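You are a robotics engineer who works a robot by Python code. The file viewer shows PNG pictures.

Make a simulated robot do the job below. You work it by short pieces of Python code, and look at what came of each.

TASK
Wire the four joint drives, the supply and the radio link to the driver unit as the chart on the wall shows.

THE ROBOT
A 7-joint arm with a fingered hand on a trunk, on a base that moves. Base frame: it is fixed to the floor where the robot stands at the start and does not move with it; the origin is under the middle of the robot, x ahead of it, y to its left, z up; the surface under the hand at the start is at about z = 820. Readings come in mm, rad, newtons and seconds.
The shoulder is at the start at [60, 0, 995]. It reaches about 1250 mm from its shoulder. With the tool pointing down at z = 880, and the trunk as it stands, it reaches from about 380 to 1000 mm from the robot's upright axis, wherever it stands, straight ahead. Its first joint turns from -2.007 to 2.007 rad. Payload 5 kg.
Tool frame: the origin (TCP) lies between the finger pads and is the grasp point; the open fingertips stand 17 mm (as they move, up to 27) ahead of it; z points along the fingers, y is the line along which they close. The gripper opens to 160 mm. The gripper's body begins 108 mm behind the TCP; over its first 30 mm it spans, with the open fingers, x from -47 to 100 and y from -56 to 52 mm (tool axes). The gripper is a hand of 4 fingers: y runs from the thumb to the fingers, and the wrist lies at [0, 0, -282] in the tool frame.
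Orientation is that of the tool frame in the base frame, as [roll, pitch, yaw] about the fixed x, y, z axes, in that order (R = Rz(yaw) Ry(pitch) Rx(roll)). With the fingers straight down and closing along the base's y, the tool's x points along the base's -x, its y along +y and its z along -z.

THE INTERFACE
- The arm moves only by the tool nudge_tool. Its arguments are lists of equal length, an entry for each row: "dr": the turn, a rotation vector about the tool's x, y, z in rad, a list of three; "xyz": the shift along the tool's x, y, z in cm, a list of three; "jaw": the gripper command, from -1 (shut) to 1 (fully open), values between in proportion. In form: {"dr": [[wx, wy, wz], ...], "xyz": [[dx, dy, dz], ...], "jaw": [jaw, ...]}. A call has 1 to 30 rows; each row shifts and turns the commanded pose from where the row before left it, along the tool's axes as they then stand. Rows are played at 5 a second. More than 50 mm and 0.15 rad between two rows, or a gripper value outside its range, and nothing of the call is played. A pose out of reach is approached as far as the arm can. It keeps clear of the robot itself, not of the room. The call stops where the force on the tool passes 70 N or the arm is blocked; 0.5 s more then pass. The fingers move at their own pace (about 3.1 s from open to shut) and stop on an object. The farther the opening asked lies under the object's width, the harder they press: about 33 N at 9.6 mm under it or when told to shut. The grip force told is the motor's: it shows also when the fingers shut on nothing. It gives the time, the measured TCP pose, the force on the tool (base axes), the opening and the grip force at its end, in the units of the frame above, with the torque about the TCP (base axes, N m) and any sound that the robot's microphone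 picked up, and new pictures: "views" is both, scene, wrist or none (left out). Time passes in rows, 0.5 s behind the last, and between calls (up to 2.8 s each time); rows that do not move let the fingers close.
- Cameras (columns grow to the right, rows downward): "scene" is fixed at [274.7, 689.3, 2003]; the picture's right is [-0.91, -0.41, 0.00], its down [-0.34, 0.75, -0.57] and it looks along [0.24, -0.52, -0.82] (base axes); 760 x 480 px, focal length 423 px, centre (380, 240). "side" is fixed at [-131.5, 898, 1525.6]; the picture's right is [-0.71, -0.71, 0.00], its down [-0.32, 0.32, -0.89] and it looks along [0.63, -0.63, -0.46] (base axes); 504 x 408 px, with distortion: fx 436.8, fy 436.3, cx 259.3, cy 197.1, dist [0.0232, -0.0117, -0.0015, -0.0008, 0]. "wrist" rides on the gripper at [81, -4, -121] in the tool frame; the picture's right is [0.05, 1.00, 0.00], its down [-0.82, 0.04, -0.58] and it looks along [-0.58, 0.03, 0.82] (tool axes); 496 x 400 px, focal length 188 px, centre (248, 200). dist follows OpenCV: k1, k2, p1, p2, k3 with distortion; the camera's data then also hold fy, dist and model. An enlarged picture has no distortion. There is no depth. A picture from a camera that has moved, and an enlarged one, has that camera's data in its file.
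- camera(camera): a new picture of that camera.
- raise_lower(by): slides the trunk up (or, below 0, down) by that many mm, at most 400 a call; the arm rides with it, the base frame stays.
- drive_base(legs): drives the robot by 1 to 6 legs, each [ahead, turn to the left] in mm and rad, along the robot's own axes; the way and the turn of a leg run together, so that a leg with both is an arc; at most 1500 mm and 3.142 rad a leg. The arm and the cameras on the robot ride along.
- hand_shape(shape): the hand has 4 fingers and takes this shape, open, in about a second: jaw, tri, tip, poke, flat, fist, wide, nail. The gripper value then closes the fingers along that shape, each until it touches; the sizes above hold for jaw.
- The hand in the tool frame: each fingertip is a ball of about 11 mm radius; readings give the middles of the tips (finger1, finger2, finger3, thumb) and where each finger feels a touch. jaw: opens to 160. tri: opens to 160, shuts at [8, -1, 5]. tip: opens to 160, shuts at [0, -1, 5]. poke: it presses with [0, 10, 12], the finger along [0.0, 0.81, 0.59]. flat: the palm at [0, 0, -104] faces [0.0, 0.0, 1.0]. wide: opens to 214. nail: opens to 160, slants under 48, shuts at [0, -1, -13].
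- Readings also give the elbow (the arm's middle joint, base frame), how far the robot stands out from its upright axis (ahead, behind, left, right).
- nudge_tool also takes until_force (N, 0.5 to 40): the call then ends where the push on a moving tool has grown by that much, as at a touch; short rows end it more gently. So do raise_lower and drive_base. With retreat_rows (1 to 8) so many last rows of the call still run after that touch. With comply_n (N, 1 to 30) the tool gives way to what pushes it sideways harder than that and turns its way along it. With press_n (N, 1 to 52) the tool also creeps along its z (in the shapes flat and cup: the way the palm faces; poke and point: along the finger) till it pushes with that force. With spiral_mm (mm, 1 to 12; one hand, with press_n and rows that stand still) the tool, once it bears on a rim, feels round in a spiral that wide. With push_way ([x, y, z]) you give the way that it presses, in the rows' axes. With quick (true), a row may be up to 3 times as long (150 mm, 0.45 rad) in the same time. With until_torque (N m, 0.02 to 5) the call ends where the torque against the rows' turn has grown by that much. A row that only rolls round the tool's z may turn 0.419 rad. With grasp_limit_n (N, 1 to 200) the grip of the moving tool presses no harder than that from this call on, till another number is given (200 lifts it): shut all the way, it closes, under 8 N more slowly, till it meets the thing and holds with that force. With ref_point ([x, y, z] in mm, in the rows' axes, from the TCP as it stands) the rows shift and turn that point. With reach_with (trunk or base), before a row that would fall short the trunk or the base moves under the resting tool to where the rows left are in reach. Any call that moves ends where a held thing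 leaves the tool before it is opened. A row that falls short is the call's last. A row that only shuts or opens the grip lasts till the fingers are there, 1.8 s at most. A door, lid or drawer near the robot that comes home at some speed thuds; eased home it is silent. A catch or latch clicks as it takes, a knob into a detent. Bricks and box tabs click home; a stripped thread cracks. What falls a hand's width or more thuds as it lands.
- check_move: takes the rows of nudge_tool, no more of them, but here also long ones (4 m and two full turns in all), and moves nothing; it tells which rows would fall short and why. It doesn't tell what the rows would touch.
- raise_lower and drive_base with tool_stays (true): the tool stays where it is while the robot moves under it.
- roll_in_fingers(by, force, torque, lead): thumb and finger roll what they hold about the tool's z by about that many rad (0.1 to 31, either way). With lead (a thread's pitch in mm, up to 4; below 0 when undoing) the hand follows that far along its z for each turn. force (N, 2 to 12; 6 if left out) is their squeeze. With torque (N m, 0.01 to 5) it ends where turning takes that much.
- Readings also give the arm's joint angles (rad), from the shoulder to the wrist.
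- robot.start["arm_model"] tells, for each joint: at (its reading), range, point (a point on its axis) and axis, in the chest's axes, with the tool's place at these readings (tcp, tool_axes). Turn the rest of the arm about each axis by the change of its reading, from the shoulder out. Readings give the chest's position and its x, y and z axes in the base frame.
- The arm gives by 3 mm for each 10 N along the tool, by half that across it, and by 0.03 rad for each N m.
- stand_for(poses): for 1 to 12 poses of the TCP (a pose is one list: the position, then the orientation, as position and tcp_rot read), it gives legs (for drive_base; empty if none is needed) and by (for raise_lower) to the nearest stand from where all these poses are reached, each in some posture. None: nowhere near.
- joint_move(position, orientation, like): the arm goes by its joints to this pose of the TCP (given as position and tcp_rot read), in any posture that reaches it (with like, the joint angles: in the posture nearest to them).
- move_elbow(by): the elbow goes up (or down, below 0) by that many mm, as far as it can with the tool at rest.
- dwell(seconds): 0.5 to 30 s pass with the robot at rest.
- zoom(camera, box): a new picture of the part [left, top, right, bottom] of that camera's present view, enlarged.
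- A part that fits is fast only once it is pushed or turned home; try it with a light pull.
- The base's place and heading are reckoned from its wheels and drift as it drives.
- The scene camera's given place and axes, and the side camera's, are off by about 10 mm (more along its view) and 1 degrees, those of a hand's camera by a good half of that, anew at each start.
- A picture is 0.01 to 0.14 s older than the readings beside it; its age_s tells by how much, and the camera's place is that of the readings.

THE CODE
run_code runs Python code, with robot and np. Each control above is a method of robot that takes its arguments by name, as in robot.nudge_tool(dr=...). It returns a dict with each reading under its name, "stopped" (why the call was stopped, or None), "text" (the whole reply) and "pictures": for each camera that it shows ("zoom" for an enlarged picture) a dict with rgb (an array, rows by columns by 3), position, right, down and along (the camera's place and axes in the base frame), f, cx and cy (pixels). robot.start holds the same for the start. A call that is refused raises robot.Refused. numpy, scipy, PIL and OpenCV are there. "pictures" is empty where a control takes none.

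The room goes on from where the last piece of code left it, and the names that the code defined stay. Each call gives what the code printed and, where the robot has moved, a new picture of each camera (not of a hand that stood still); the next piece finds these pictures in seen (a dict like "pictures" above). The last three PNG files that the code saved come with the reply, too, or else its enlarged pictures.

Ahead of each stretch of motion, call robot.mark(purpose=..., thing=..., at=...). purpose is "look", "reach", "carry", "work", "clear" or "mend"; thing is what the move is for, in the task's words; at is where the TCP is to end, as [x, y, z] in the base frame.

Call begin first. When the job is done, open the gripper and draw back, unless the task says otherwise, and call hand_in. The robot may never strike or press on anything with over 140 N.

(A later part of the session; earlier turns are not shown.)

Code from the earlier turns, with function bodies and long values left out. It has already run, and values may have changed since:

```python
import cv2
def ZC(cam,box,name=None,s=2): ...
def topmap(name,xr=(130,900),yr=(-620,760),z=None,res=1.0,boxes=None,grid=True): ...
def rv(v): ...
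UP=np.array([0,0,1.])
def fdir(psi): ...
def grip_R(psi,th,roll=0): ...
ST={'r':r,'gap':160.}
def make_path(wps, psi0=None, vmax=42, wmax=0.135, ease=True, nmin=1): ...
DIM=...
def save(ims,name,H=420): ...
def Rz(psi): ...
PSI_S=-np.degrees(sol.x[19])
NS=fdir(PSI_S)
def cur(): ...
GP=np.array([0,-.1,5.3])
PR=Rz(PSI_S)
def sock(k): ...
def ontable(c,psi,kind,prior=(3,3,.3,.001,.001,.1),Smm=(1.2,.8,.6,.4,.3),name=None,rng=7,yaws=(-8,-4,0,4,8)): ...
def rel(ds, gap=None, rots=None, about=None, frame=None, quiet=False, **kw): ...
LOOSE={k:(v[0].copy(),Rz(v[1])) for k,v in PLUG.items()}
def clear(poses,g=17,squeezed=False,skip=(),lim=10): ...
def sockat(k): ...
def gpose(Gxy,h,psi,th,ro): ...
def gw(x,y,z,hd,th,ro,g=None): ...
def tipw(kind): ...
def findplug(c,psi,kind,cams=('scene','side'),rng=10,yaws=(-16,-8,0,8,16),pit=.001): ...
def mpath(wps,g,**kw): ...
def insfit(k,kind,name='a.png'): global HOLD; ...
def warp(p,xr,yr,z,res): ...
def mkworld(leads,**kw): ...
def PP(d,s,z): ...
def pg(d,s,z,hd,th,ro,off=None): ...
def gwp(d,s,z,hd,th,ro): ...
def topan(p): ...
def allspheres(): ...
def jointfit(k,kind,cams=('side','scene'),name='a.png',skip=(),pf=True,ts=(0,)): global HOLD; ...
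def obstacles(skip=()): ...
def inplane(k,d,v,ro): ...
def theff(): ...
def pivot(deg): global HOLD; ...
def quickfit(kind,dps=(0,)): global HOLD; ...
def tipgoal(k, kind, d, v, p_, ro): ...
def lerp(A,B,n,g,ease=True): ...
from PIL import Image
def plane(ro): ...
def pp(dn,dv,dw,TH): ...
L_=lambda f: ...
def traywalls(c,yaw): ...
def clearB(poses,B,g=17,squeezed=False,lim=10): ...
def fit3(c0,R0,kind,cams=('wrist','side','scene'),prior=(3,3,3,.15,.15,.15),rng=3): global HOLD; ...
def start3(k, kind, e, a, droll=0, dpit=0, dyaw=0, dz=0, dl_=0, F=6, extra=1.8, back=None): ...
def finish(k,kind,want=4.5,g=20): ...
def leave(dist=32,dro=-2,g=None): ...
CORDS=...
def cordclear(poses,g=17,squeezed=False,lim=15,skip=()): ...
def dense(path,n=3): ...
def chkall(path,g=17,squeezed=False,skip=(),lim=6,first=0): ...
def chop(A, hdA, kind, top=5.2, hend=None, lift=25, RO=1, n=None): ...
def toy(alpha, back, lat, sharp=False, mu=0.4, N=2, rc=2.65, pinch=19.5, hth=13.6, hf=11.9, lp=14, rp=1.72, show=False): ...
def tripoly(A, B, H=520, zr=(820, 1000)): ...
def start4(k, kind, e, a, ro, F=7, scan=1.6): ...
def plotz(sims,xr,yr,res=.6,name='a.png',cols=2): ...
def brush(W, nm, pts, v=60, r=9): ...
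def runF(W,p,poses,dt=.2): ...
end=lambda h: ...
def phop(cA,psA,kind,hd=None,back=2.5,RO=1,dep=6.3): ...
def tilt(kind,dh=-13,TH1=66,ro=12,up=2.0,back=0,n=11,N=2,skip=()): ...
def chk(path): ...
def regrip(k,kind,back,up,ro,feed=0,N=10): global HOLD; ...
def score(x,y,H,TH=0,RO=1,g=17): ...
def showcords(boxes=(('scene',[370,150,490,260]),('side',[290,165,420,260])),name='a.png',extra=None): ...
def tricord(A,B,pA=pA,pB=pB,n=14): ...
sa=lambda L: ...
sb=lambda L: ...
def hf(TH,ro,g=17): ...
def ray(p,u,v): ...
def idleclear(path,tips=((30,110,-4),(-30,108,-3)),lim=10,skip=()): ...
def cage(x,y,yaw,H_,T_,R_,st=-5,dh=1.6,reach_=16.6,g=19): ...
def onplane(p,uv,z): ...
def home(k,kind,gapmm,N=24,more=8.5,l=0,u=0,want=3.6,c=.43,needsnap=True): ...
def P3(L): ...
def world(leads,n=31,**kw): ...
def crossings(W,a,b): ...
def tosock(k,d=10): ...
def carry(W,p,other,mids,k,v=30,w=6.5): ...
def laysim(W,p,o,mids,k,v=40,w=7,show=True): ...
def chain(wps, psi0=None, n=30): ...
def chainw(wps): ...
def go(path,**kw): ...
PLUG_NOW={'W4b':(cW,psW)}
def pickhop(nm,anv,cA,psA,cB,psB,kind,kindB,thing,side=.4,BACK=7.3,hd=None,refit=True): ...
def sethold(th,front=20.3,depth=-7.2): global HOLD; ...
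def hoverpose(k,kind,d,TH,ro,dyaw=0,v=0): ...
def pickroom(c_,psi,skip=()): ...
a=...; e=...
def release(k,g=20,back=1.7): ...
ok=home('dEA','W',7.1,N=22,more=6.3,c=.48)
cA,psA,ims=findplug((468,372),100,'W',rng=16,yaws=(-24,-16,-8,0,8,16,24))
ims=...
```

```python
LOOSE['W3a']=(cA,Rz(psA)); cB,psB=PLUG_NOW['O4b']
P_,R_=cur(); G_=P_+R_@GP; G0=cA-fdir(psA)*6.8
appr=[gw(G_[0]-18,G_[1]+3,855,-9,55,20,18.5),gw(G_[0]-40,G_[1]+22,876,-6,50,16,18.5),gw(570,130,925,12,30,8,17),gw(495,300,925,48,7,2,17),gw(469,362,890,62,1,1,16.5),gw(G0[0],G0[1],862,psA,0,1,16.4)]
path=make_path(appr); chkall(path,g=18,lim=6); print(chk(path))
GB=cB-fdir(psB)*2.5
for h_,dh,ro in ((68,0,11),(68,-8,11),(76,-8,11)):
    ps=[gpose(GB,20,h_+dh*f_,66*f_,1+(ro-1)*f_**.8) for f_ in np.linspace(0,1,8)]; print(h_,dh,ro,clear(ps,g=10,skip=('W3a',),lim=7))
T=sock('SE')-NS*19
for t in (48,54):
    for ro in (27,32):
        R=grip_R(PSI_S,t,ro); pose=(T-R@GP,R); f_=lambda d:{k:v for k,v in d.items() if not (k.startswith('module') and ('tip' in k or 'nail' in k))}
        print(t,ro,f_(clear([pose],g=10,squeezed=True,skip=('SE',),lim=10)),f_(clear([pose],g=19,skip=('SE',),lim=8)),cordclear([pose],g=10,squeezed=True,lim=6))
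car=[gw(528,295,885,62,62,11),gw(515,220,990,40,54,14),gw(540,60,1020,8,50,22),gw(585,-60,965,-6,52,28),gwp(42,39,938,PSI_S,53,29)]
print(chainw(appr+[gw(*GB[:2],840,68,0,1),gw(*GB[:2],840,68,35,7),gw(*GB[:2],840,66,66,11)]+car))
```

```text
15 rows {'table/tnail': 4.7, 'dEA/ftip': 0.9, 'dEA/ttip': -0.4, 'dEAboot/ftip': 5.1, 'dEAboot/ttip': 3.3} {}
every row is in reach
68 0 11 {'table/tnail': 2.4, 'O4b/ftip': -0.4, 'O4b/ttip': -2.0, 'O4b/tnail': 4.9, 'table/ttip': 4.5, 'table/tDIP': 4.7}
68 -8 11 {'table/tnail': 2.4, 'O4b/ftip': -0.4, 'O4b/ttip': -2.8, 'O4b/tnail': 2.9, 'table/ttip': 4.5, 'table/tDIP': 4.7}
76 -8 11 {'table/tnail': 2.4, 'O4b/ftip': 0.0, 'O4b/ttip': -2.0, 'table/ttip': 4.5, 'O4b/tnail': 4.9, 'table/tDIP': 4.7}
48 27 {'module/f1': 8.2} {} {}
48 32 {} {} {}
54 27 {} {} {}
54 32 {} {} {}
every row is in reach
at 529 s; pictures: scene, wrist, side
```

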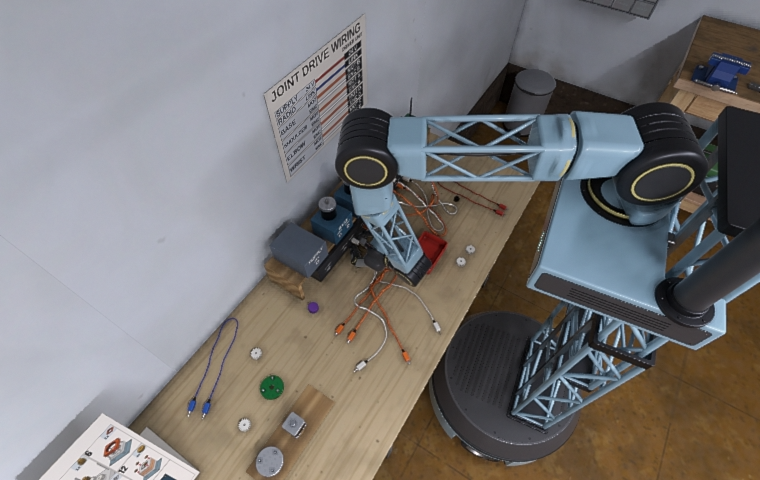

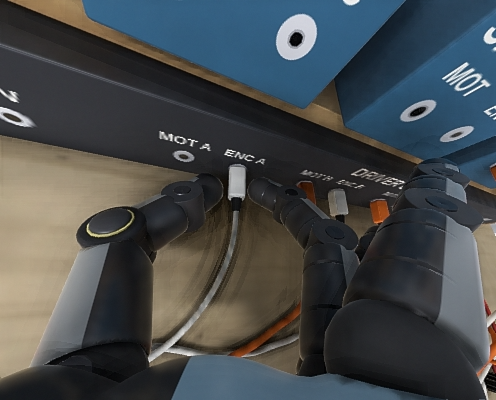

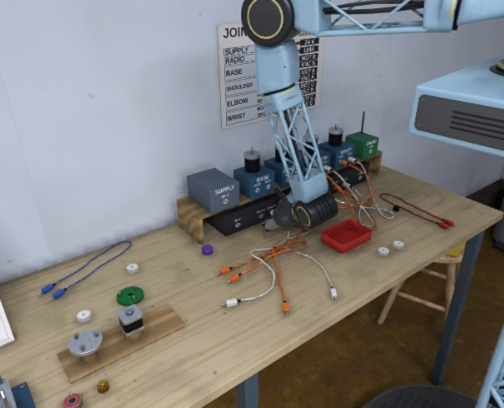

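```python
robot.mark(purpose='reach',thing='shoulder encoder lead (white), second plug',at=path[-1][0].round().tolist())
r=go(path)
cA,psA,i1=ontable(cA,psA,'W')
cB2,psB2,i2=ontable(cB,psB,'O',prior=(3,3,1.5,.05,.15,.1)); save([i1,i2],'a.png',420)
```

```text
15 rows: every row is in reach
t 532.7 P [469.3 370.  870.3] ang [63.3  0.2  0.8] F [-0.7, 0.9, 0.0] T [0.02, 0.02, -0.03] gap 17.3 grip 0.2 stop None
    fingertips: [[29.5, 124.6, -15.1], [-0.3, 19.2, 5.9], [-30.1, 125.0, -14.6], [0.7, -20.3, 4.2]]
    joint angles: [-0.761, 1.194, -0.023, 1.892, 0.182, 0.051, 1.037]
    elbow: [409.8, 332.0, 1608.8]
    joints allow a turn about the tool's z of: [3.142, -5.411]
    off aim [2.29 1.29 2.17] [ 0.13 -0.09 -0.21]
on table [471.08 372.82 826.  ] [63.5 -0.   0. ]
on table [533.49 307.31 827.47] [83.7  5.9  0.4]
at 533 s; pictures: scene, wrist, side, a.png
```

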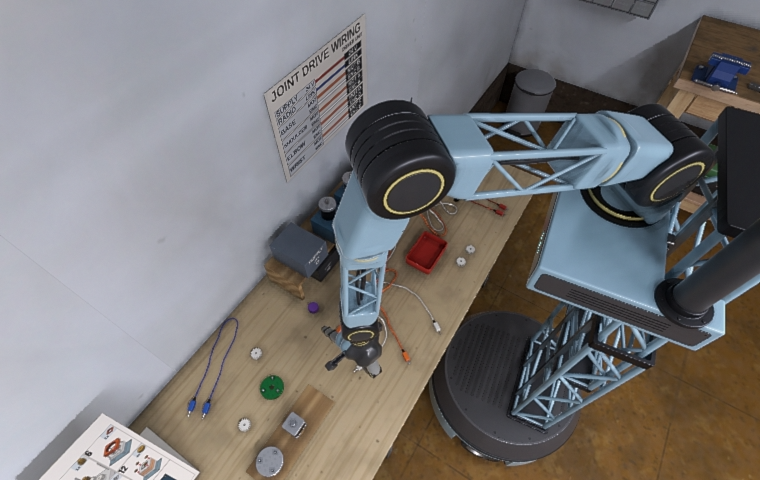

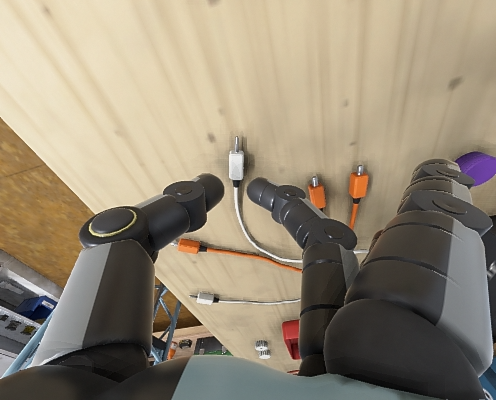

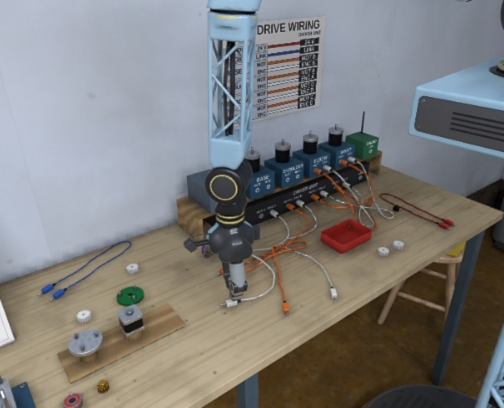

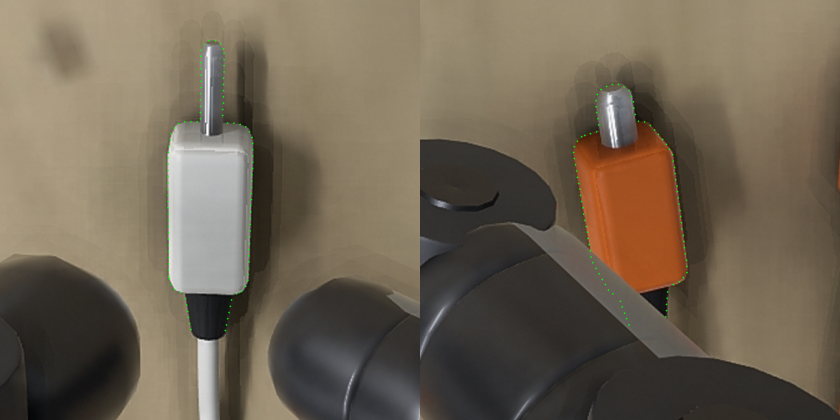

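```python
cB,psB=cB2,psB2
ok=pickhop('W3a','O4b',cA,psA,cB,psB,'W','O','shoulder encoder lead (white), second plug',side=0,BACK=7,hd=72,refit=False)
A,hd0,*_=ST['G']; print(chainw([gw(A[0],A[1],840,hd0-4*t/66,t,1+10*t/66) for t in (15,30,45,55,66)]))
```

```text
9 rows: every row is in reach
t 535.2 P [466.5 366.1 839.5] ang [63.2  0.3  0.6] F [-1.0, 1.6, 3.7] T [0.05, 0.1, -0.02] gap 10.6 grip 2.5 stop None
    mean force: [-0.97, 0.69, 3.5]
    fingertips: [[30.3, 117.7, -9.1], [-0.6, 13.7, 7.1], [-30.1, 115.7, -8.0], [-0.2, -18.8, 4.4]]
    touch: [-, [-1.5, 5.2, 8.4], -, [-2.3, -17.8, 14.3]]
    joint angles: [-0.749, 1.257, -0.014, 1.854, 0.183, 0.026, 1.028]
    elbow: [418.7, 329.6, 1580.3]
    joints allow a turn about the tool's z of: [3.142, -5.585]
    off aim [1.54 2.68 2.88] [ 0.42  0.21 -0.23]
   tip heights f1 28.6 f2 11.1 f3 27.2 thumb 13.5
plug [470.  374.7 826.6] [63.5 -0.1 -0.1] tool c [ 6.57 -1.14 11.69] h by touch [1.4, 9.9]
   over top: finger -0.8 thumb 1.0 | from front: 19.7 19.5
{'O4b/ftip': -1.3, 'O4b/ttip': 0.1} {}
11 rows: every row is in reach
t 537.6 P [532.5 304.  845.1] ang [71.6  0.2  0.7] F [-0.3, -0.4, 1.9] T [0.0, -0.03, 0.01] gap 10.1 grip 2.2 stop None
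    fingertips: [[30.3, 117.7, -9.1], [-0.6, 13.7, 7.1], [-30.3, 115.2, -6.3], [-0.2, -18.8, 4.4]]
    touch: [-, [-0.3, 4.6, 6.3], -, [0.5, -7.8, 4.1]]
    joint angles: [-0.579, 1.248, -0.009, 1.831, 0.042, 0.052, 0.857]
    elbow: [466.5, 266.2, 1583.7]
    joints allow a turn about the tool's z of: [3.316, -5.236]
    off aim [2.92 0.   2.14] [ 0.38  0.13 -0.49]
   tip heights f1 34.4 f2 16.7 f3 31.3 thumb 19.0
plug [536.8 310.6 839.4] [70.8 -2.4 -0.1] tool c [ 7.45 -0.86  4.45] h by touch [-0.7, -0.4]
   over top: finger -7.7 thumb -6.0 | from front: 20.3 20.6
every row is in reach
at 538 s; pictures: scene, wrist, side, a.png
```

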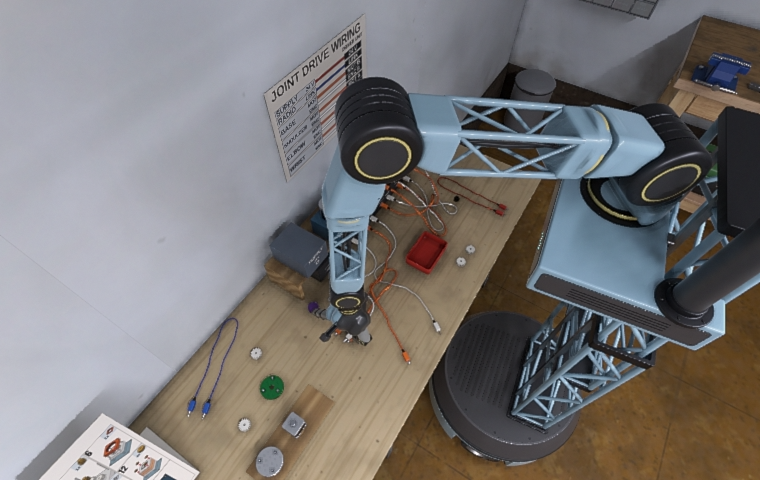

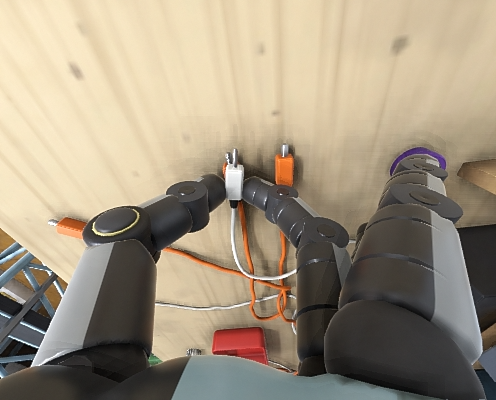

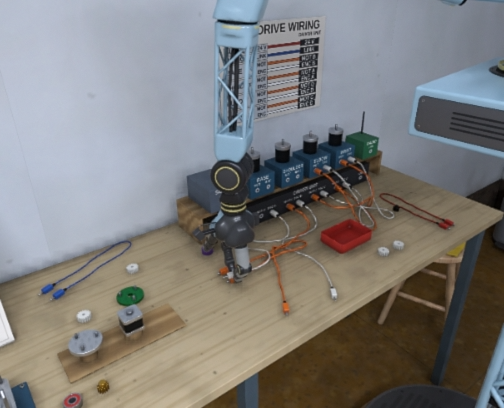

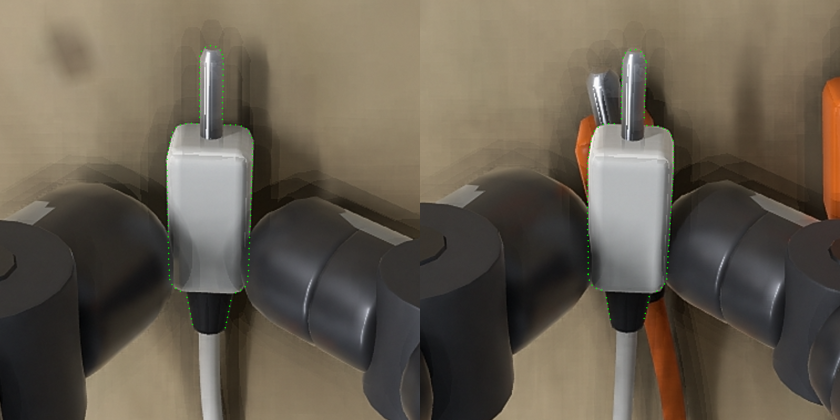

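```python
cc,RR=tilt('W',dh=-4,TH1=63,ro=11,up=.8,N=1.8,skip=('O4b',))
th0=float(np.clip(theff(),50,60)); sethold(th0-2,20.2)
hv=hoverpose('SE','W',10,54,28)
path=mpath([gw(529,296,885,63,60,11),gw(515,220,990,40,54,14),gw(540,60,1020,8,50,22),gw(585,-58,965,-6,53,27),hv],0,vmax=38)
chkall(path,g=10,squeezed=True,skip=('O4b',),lim=7,first=1); print(chk(path))
```

```text
{'table/tnail': -0.7, 'table/ttip': 1.5, 'table/tDIP': 3.0} {}
12 rows: every row is in reach
t 540.4 P [532.1 298.5 842.7] ang [67.5 63.5 10.7] F [-1.0, 0.2, 0.5] T [0.01, 0.02, 0.01] gap 8.4 grip 1.3 stop None
    fingertips: [[30.3, 117.7, -9.1], [0.6, 13.5, 6.0], [-30.0, 118.7, -9.0], [0.7, -18.1, 2.7]]
    touch: [-, [1.0, 7.9, 5.8], -, [-0.9, -5.7, 4.6]]
    joint angles: [0.106, 1.644, 0.232, 1.925, -0.92, -1.124, 0.822]
    elbow: [552.9, -39.5, 1389.8]
    joints allow a turn about the tool's z of: [1.92, -3.665]
    off aim [2.34 0.09 2.36] [ 0.66 -0.04 -0.32]
   tip heights f1 74.4 f2 22.2 f3 21.5 thumb 17.8
quick: score 0.57 th_eff 59.8   over top: finger -6.3 thumb -7.7 | from front: 19.3 20.8
plug [538.4 310.9 838.3] [69.8 -9.5 -4.3] th_eff 53.9 skew 0.4   over top: finger -2.5 thumb -5.1 | from front: 20.5 22.0
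   over top: finger -7.8 thumb -6.5 | from front: 19.4 21.1
17 rows {} {}
every row is in reach
at 540 s; pictures: scene, wrist, side, a.png
```

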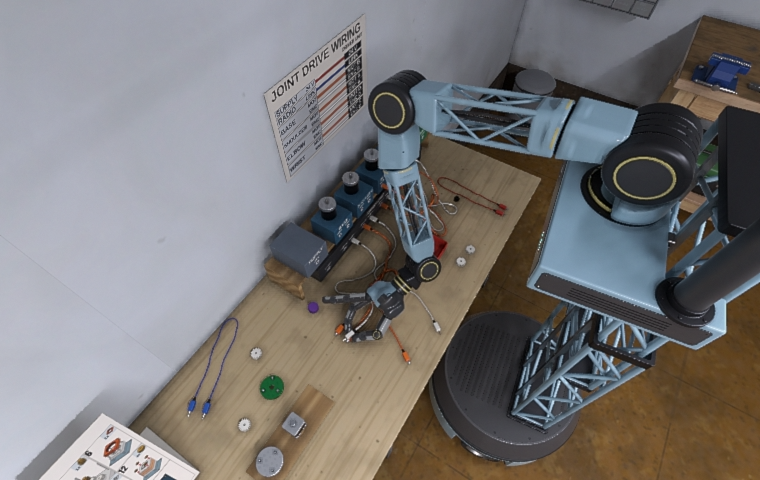

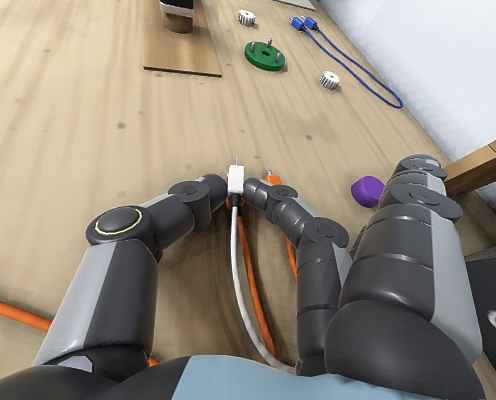

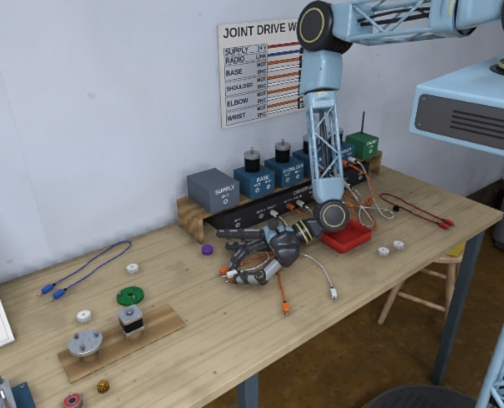

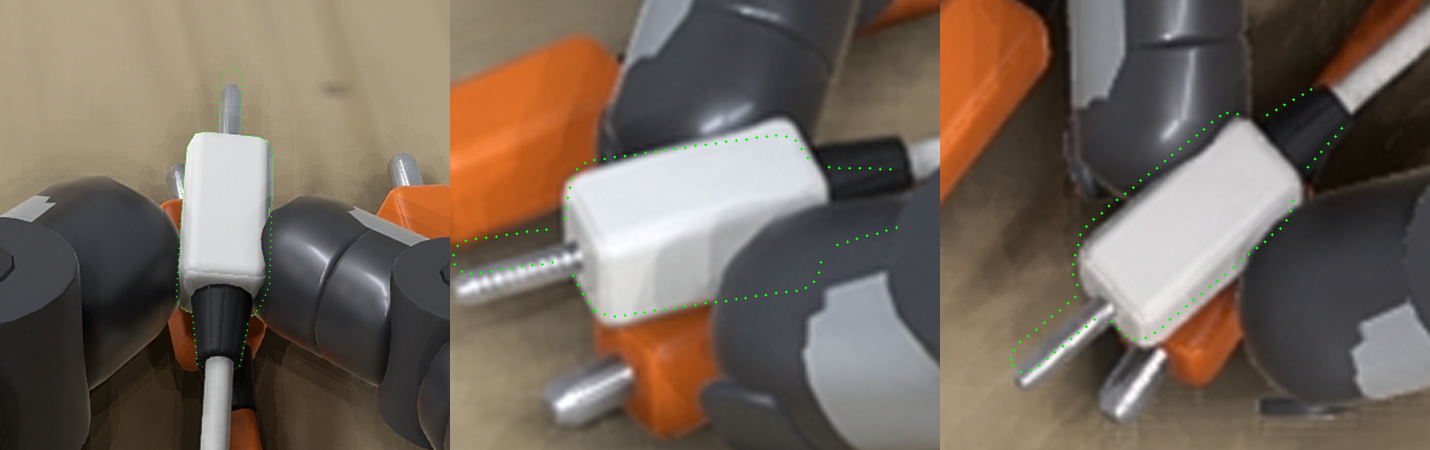

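```python
sethold(58,20.2); hv=hoverpose('SE','W',11,56,28)
path=mpath([gw(529,296,885,63,60,11),gw(515,220,990,40,54,14),gw(540,60,1020,8,50,22),gw(585,-58,965,-6,54,27),hv],0,vmax=38)
A=ST['cmd']; LOOSE.pop('W3a',None)
robot.mark(purpose='carry',thing='shoulder encoder lead (white) to SHOULDER ENC',at=path[-1][0].round().tolist())
r=go([(A[0]+UP*1.2,A[1],0)]+path,grasp_limit_n=10)
if not r['stopped']: quickfit('W',dps=(-6,0,6)); e,a=jointfit('SE','W')
```

```text
over top: finger -7.7 thumb -6.6 | from front: 19.4 21.1
18 rows: every row is in reach
t 544.5 P [614.4 -82.6 943. ] ang [-7.8 55.7 27.8] F [1.0, 0.2, 0.1] T [0.02, 0.01, 0.03] gap 8.4 grip 9.7 stop None
    fingertips: [[30.6, 103.6, 0.8], [0.3, 11.2, 5.8], [-30.3, 104.3, 0.8], [0.6, -16.1, 3.7]]
    touch: [-, [-0.7, 5.9, 5.0], -, [-0.6, -5.6, 4.8]]
    joint angles: [0.417, 1.466, 0.365, 2.22, 0.232, -1.628, 0.728]
    elbow: [524.3, -189.8, 1474.8]
    joints allow a turn about the tool's z of: [1.745, -4.189]
    off aim [ 0.76 -1.62  2.4 ] [0.09 0.13 0.05]
quick: score 0.50 th_eff 62.4   over top: finger -6.2 thumb -8.4 | from front: 20.3 19.9
panel shift [-0.03 -2.18  0.9 ] turn [-0.06  0.    0.07] R 7.13 BE:48/0.03 SM:48/0.02 dMA:48/0.02
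pts [100, 16, 40] th_eff 65.0 skew 3.9   over top: finger -7.7 thumb -10.0 | from front: 19.4 19.1
SE pin tip: in -11.15 left 0.83 up -1.61 | yaw -0.7 pitch(up) -9.9
at 545 s; pictures: scene, wrist, side, a.png
```

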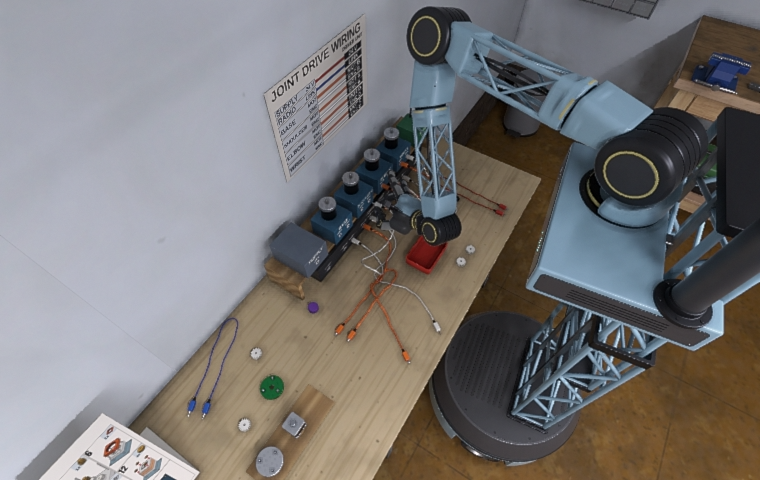

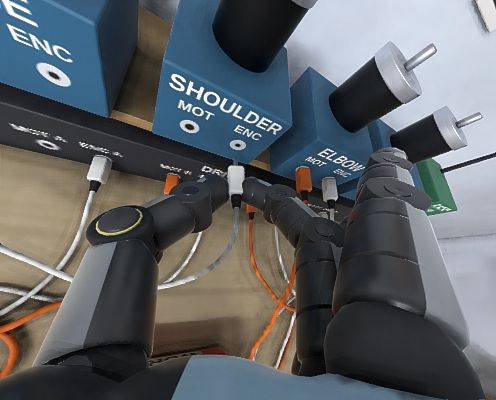

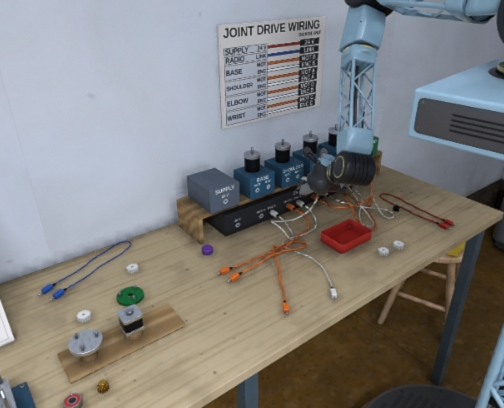

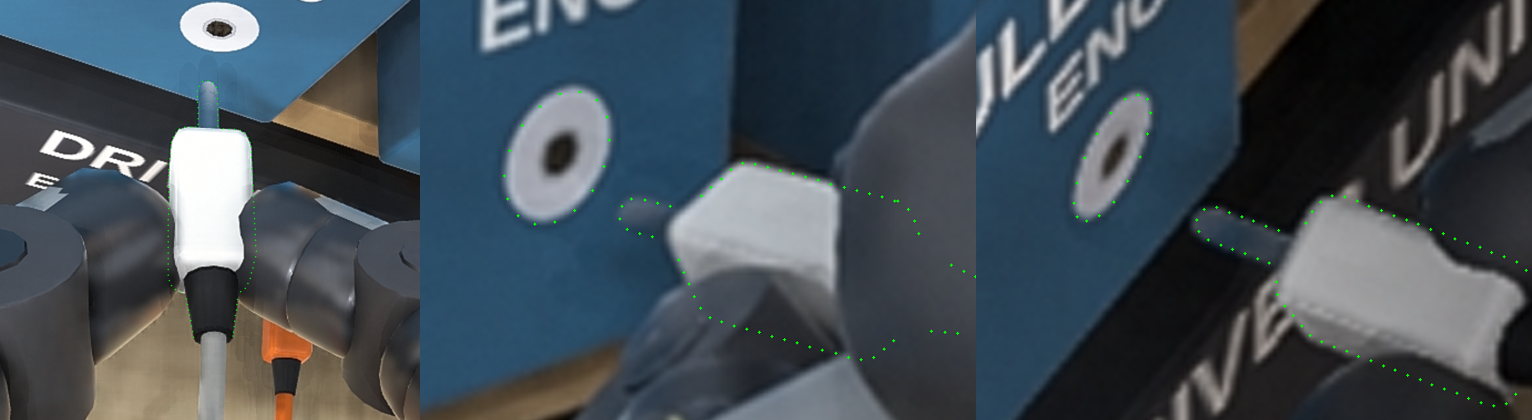

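```python
def canpush(kind,e,dpit=0,dyaw=0,droll=0,dz=0):
    P_,R_=cur(); tip=tipw(kind); Q=rv(PR@np.radians([-droll,-dpit,dyaw]))
    t=chk([(tip+Q@(P_-tip)+PR@[d,-e[1],-e[2]+dz*min(1,d/20)],Q@R_,0) for d in (3,10,20,-e[0]+DIM[kind]['lp']+9)]); return 'every row' in t
dp=3 if canpush('W',e,dpit=3,dz=-4) else 0; print(dp)
robot.mark(purpose='work',thing='plug into SHOULDER ENC: start the pin',at=sockat('SE'))
r=start3('SE','W',e,a,dpit=dp); g_=insfit('SE','W')
```

```text
3
t 546.9 P [630.9 -86.7 936.8] ang [-9.5 59.2 27.9] F [-0.2, 0.6, 0.8] T [-0.02, -0.04, -0.01] gap 8.4 grip 9.7 stop stopped in row 8: the force on the tool changed by as much as was asked; the commanded pose now lies on the row's line, as far along as the tool got
    fingertips: [[30.6, 103.6, 0.8], [0.2, 11.9, 6.3], [-30.3, 104.3, 0.8], [0.6, -16.1, 3.7]]
    touch: [-, [0.5, 6.9, 4.3], -, [-1.0, -6.3, 3.8]]
    joint angles: [0.41, 1.492, 0.351, 2.169, 0.202, -1.655, 0.742]
    elbow: [526.6, -186.1, 1460.6]
    joints allow a turn about the tool's z of: [1.745, -4.189]
    stopped in row 8: the force on the tool changed by as much as was asked; the commanded pose now lies on the row's line, as far along as the tool got
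    F panel [-0.3  0.6  0.8]
panel shift [-0.61 -0.05 -0.15] turn [ 0.03  0.05 -0.01] R 7.13 BE:48/0.03 SM:48/0.02 dMA:48/0.02
SE body to face 8.99 mm | yaw 1.1 pitch(up) 0.7 tool c [5.95 0.51 7.92]
   over top: finger -9.1 thumb -11.1 | from front: 18.2 18.9
at 547 s; pictures: scene, wrist, side, a.png
```

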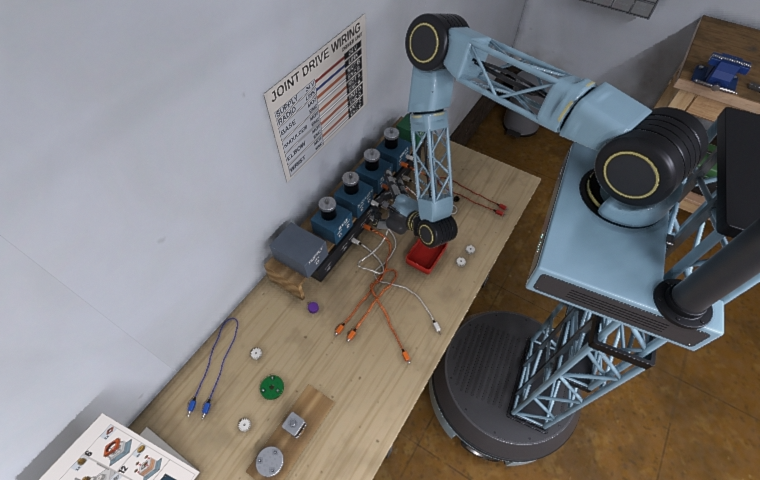

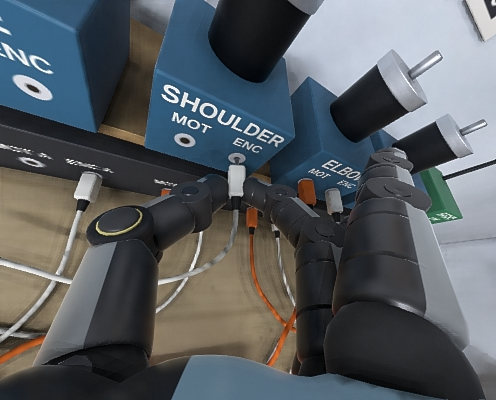

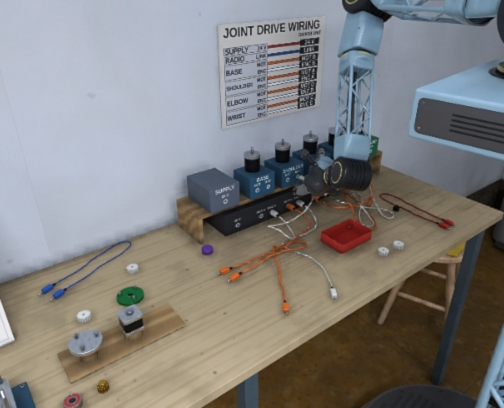

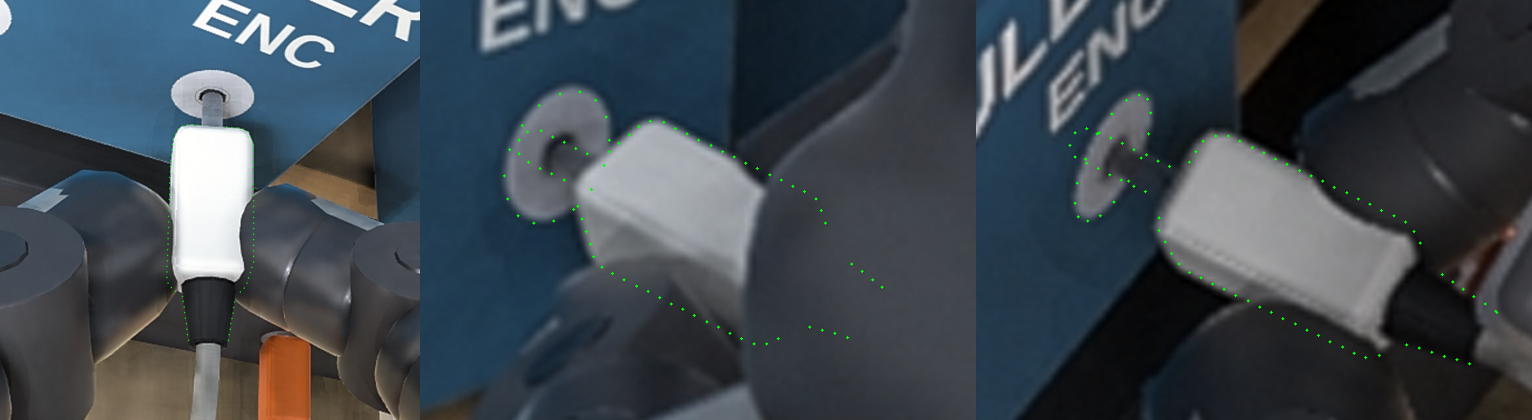

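```python
robot.mark(purpose='work',thing='plug into SHOULDER ENC: set the grip for pressing',at=sockat('SE'))
g_=regrip('SE','W',back=1.2,up=3.4,ro=28,feed=4)
```

```text
fed [-6.   0.4  1.2]
panel shift [ 0.4  -1.04  0.42] turn [ 0.02 -0.02 -0.05] R 7.13 BE:48/0.03 SM:48/0.02 dMA:48/0.03
SE body to face 7.80 mm | yaw -3.0 pitch(up) 1.1 tool c [ 3.86 -0.18  9.88]
   over top: finger -6.5 thumb -8.3 | from front: 17.8 20.5
at 550 s; pictures: scene, wrist, side, a.png
```

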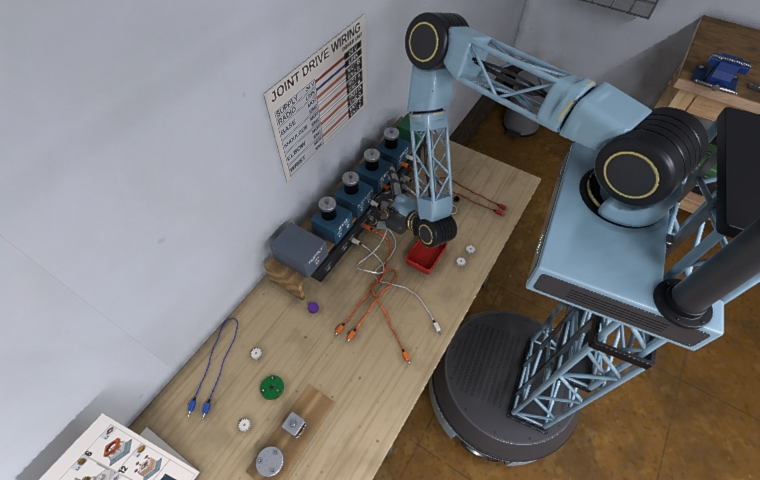

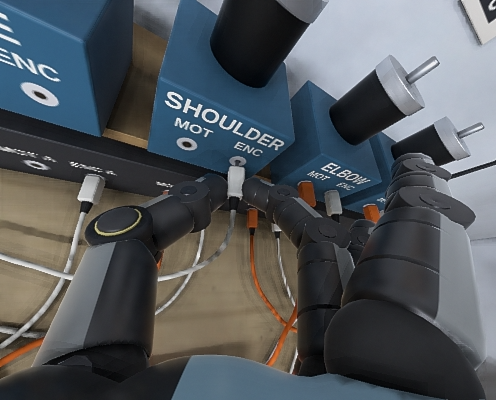

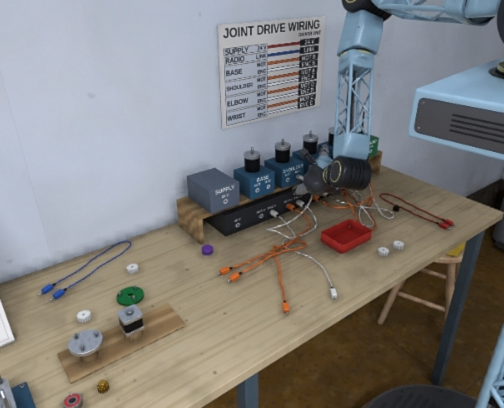

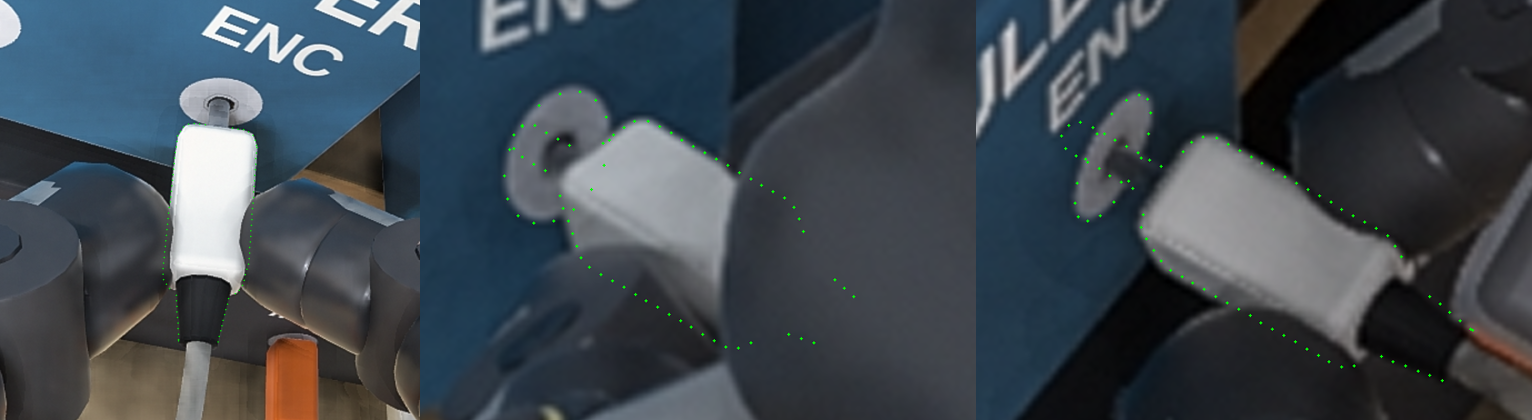

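```python
ST['gopen']=20
ok=home('SE','W',7.8,N=22,more=7.5,l=-1.2,u=.3,c=.51); print(ok)
```

```text
t 551.6 P [639.7 -86.4 940.1] ang [-9.3 59.  27.6] F [-13.7, 2.2, 3.9] T [0.05, -0.03, -0.05] gap 10.7 grip 22.2 stop None
    fingertips: [[30.7, 94.9, 4.0], [-0.3, 12.9, 5.1], [-29.9, 94.0, 4.2], [-0.4, -15.7, 3.0]]
    touch: [-, [0.6, 7.1, 4.5], -, [-1.1, -6.8, 3.4]]
    joint angles: [0.41, 1.48, 0.36, 2.159, 0.209, -1.628, 0.738]
    elbow: [523.3, -187.2, 1466.9]
    joints allow a turn about the tool's z of: [1.745, -4.189]
    heard: snap
    F panel [-13.9   0.3   3.9]
panel shift [ 0.09 -0.19  1.26] turn [0.04 0.08 0.04] R 7.13 BE:48/0.03 SM:48/0.02 dMA:48/0.02
SE body to face -1.03 mm | yaw -0.4 pitch(up) 0.6 tool c [ 4.17  0.25 10.28]
   over top: finger -6.3 thumb -8.6 | from front: 19.0 20.3
t 552.8 back 8.9 pull [1.8 1.4 2.5] []
panel shift [-0.16 -1.14  0.09] turn [ 0.04  0.03 -0.04] R 7.13 BE:48/0.03 SM:48/0.02 dMA:48/0.02
SE body to face -1.10 mm | yaw 0.2 pitch(up) 0.9 tool c [ 4.61 -0.03 11.26]
t 554.1 back 0.7 pull [2.4 1.5 2. ] []
panel shift [-0.18 -1.19  0.04] turn [ 0.05  0.02 -0.04] R 7.13 BE:48/0.03 SM:48/0.02 dMA:48/0.02
SE body to face -1.15 mm | yaw 0.5 pitch(up) 1.0 tool c [ 4.56 -0.19 11.49]
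held 2.4 N; let go 19.0 ['EE', 'EM', 'SE', 'WE', 'WM', 'dEA', 'dEB', 'dEC', 'dED', 'dMB', 'dMC', 'dMD']
True
at 556 s; pictures: scene, wrist, side, a.png, b.png
```

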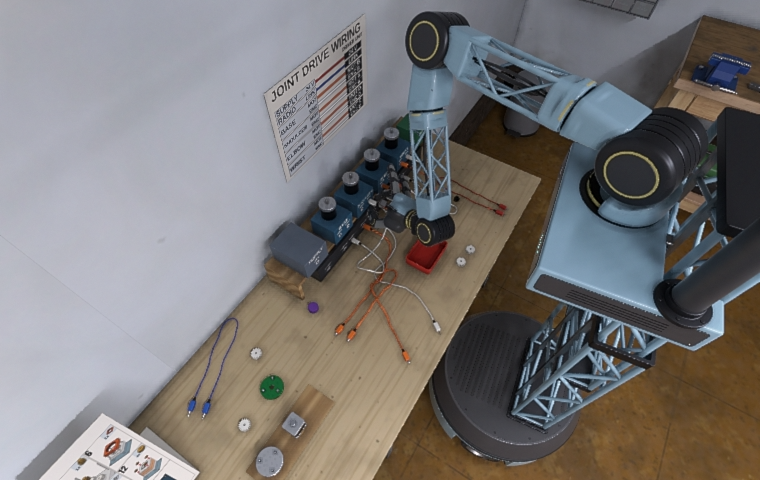

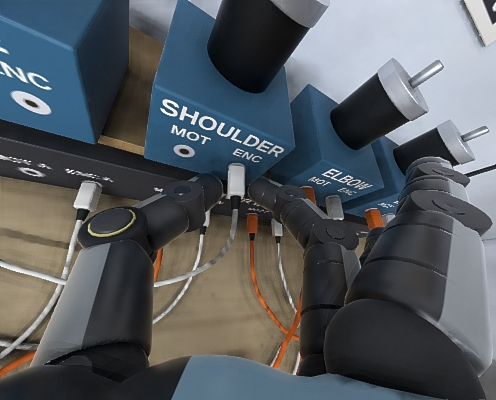

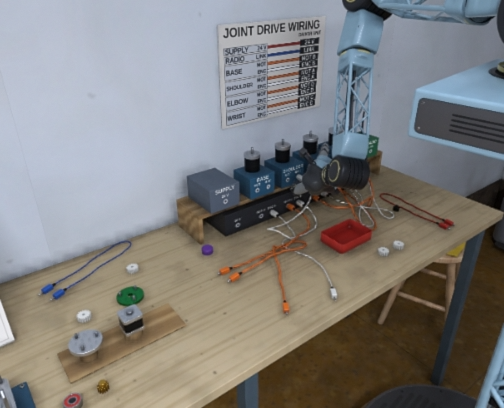

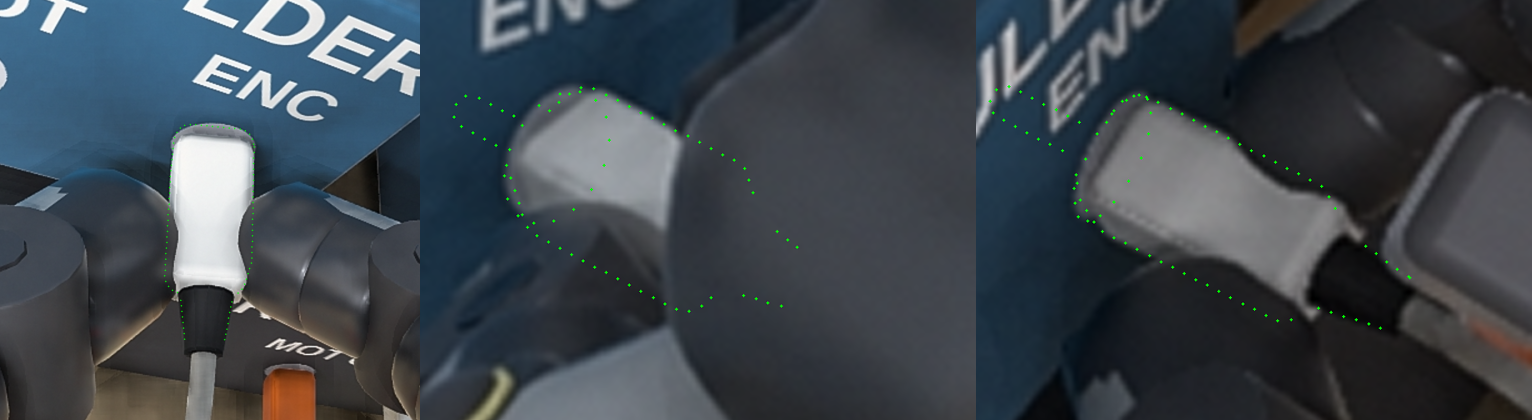

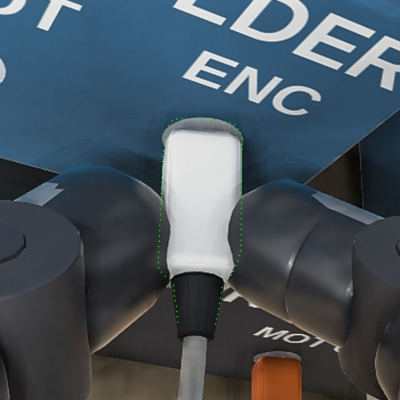

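```python
pA=ZC('scene',[335,205,425,300]); pB=ZC('side',[235,190,335,275])
Image.fromarray(np.hstack([cv2.resize(pA['rgb'],None,fx=1.5,fy=1.5,interpolation=cv2.INTER_CUBIC)[:720],cv2.resize(pB['rgb'],None,fx=720/408,fy=720/408,interpolation=cv2.INTER_CUBIC)[:720]])).save('a.png'); print(pA['rgb'].shape,pB['rgb'].shape)
topmap('b.png',xr=(275,760),yr=(-120,420),res=.6)
```

```text
(480, 760, 3) (408, 504, 3)
at 556 s; pictures: b.png
```

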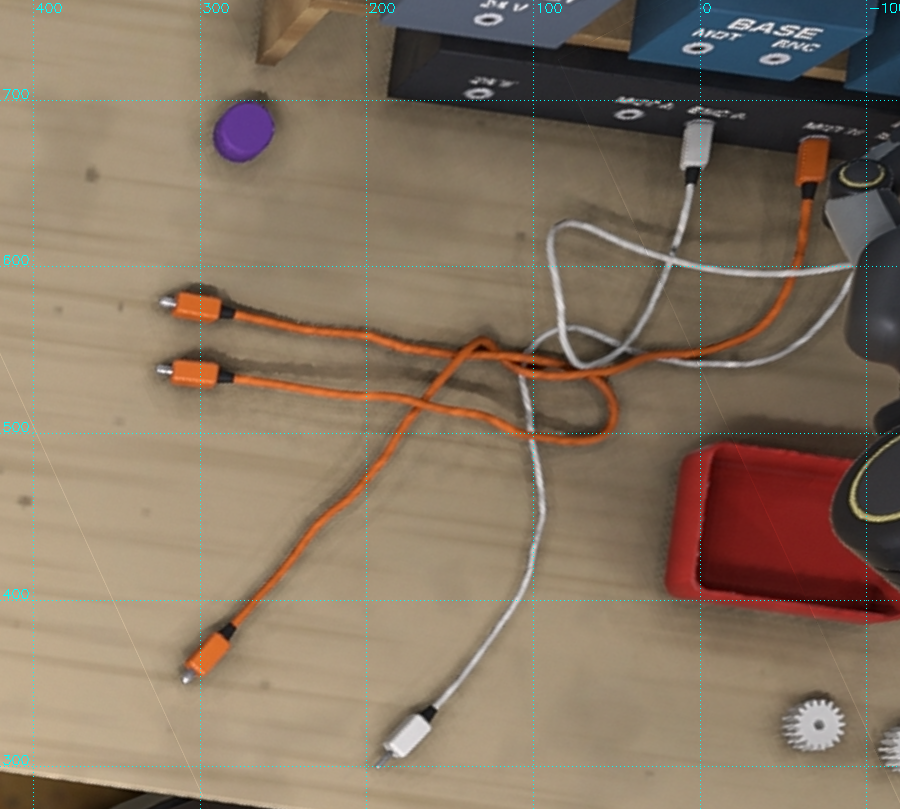

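View a.png

```text
The path a.png is not an absolute path, it should start with `/`. Maybe you meant /a.png?
```

```python
Image.fromarray(cv2.resize(pA['rgb'],None,fx=1.5,fy=1.5,interpolation=cv2.INTER_CUBIC)).save('c1.png')
Image.fromarray(cv2.resize(pB['rgb'],None,fx=2,fy=2,interpolation=cv2.INTER_CUBIC)).save('c2.png')
```

```text
at 556 s; pictures: c1.png, c2.png
```

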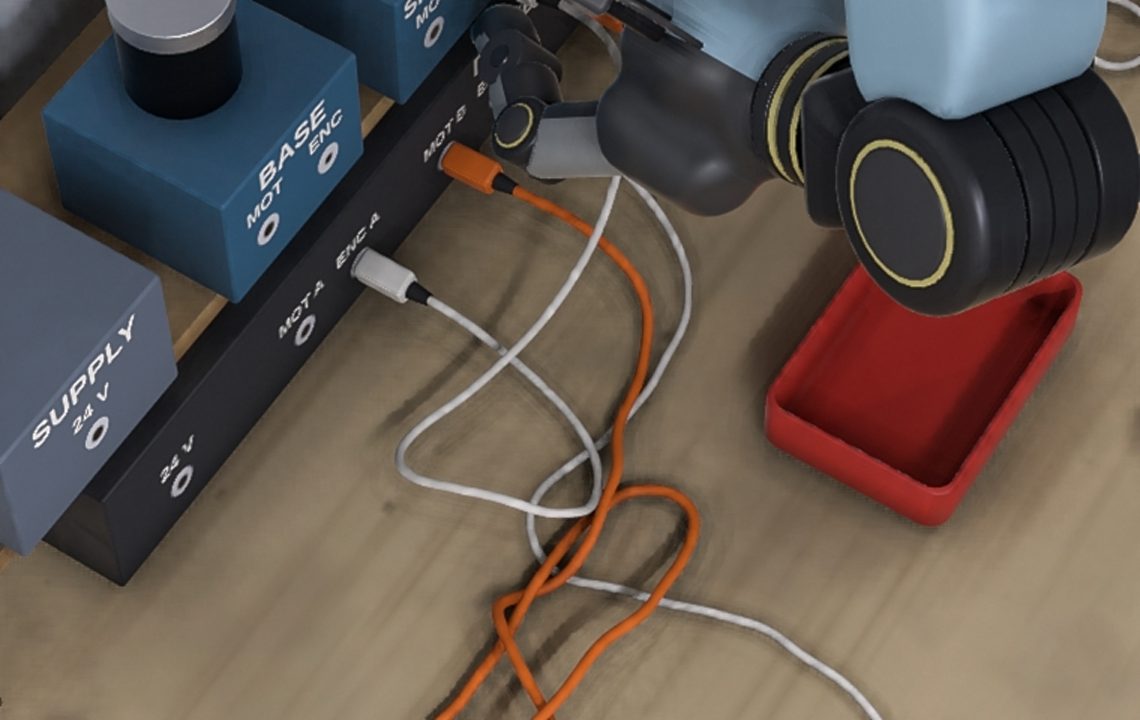

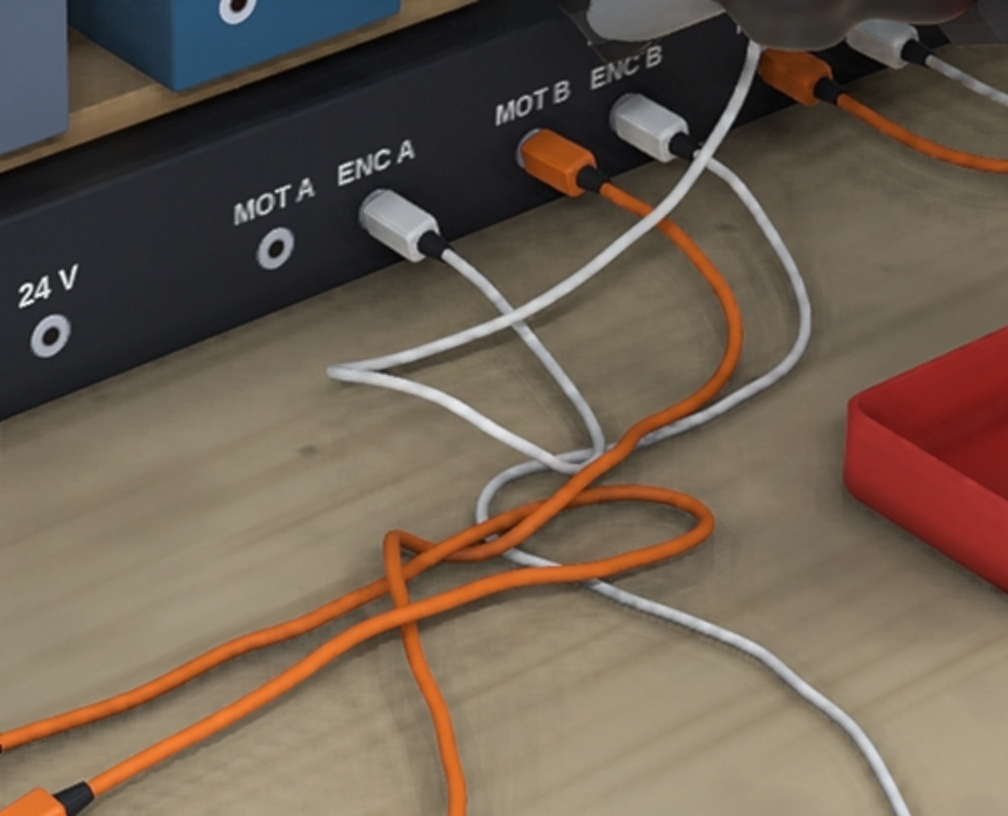

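```python
A1=np.array([(617,180),(600,228),(572,280),(540,322),(505,360),(460,400),(420,428),(402,455)])/1.5
B1=np.array([(754,45),(738,100),(705,155),(660,213),(600,263),(540,305),(450,343),(380,364),(333,372)])/2
A2=np.array([(402,462),(420,480),(470,490),(520,506),(560,514),(590,508)])/1.5
B2=np.array([(333,374),(380,380),(440,398),(500,432),(550,462),(580,469),(598,455)])/2
w3=np.vstack([tricord(A1,B1,pA,pB,n=8),tricord(A2,B2,pA,pB,n=5)]); print(w3.round())
CORDS['W3loop']=np.vstack([[[626,-85,938],[600,-75,925]],w3[:,:3]])
T=sock('dMA')-NS*19; R=grip_R(PSI_S-2,57,22)
for d in (0,10,25): print(d,cordclear([(T-NS*d-R@GP,R)],g=10,squeezed=True,lim=8))
```

```text
[[582. -44. 889.   0.]
 [581. -26. 876.   0.]
 [584.  -7. 865.   0.]
 [590.  12. 856.   0.]
 [597.  30. 846.   0.]
 [605.  50. 843.   0.]
 [616.  68. 838.   0.]
 [618.  94. 843.   0.]
 [616.  97. 845.   0.]
 [592. 108. 859.   0.]
 [571. 105. 861.   0.]
 [550. 102. 858.   0.]
 [537.  82. 840.   0.]]
0 {'W3loop/f3': 2.6, 'W3loop/palm': 3.1}
10 {'W3loop/tmid': 3.1, 'W3loop/tDIP': 2.7, 'W3loop/f3': -3.0, 'W3loop/palm': 7.2, 'W3loop/ttip': 7.0}
25 {'W3loop/f3': -11.0, 'W3loop/tDIP': -8.4, 'W3loop/tmid': -8.4, 'W3loop/ttip': -6.3}
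at 556 s; pictures: none, as the robot has not moved
```

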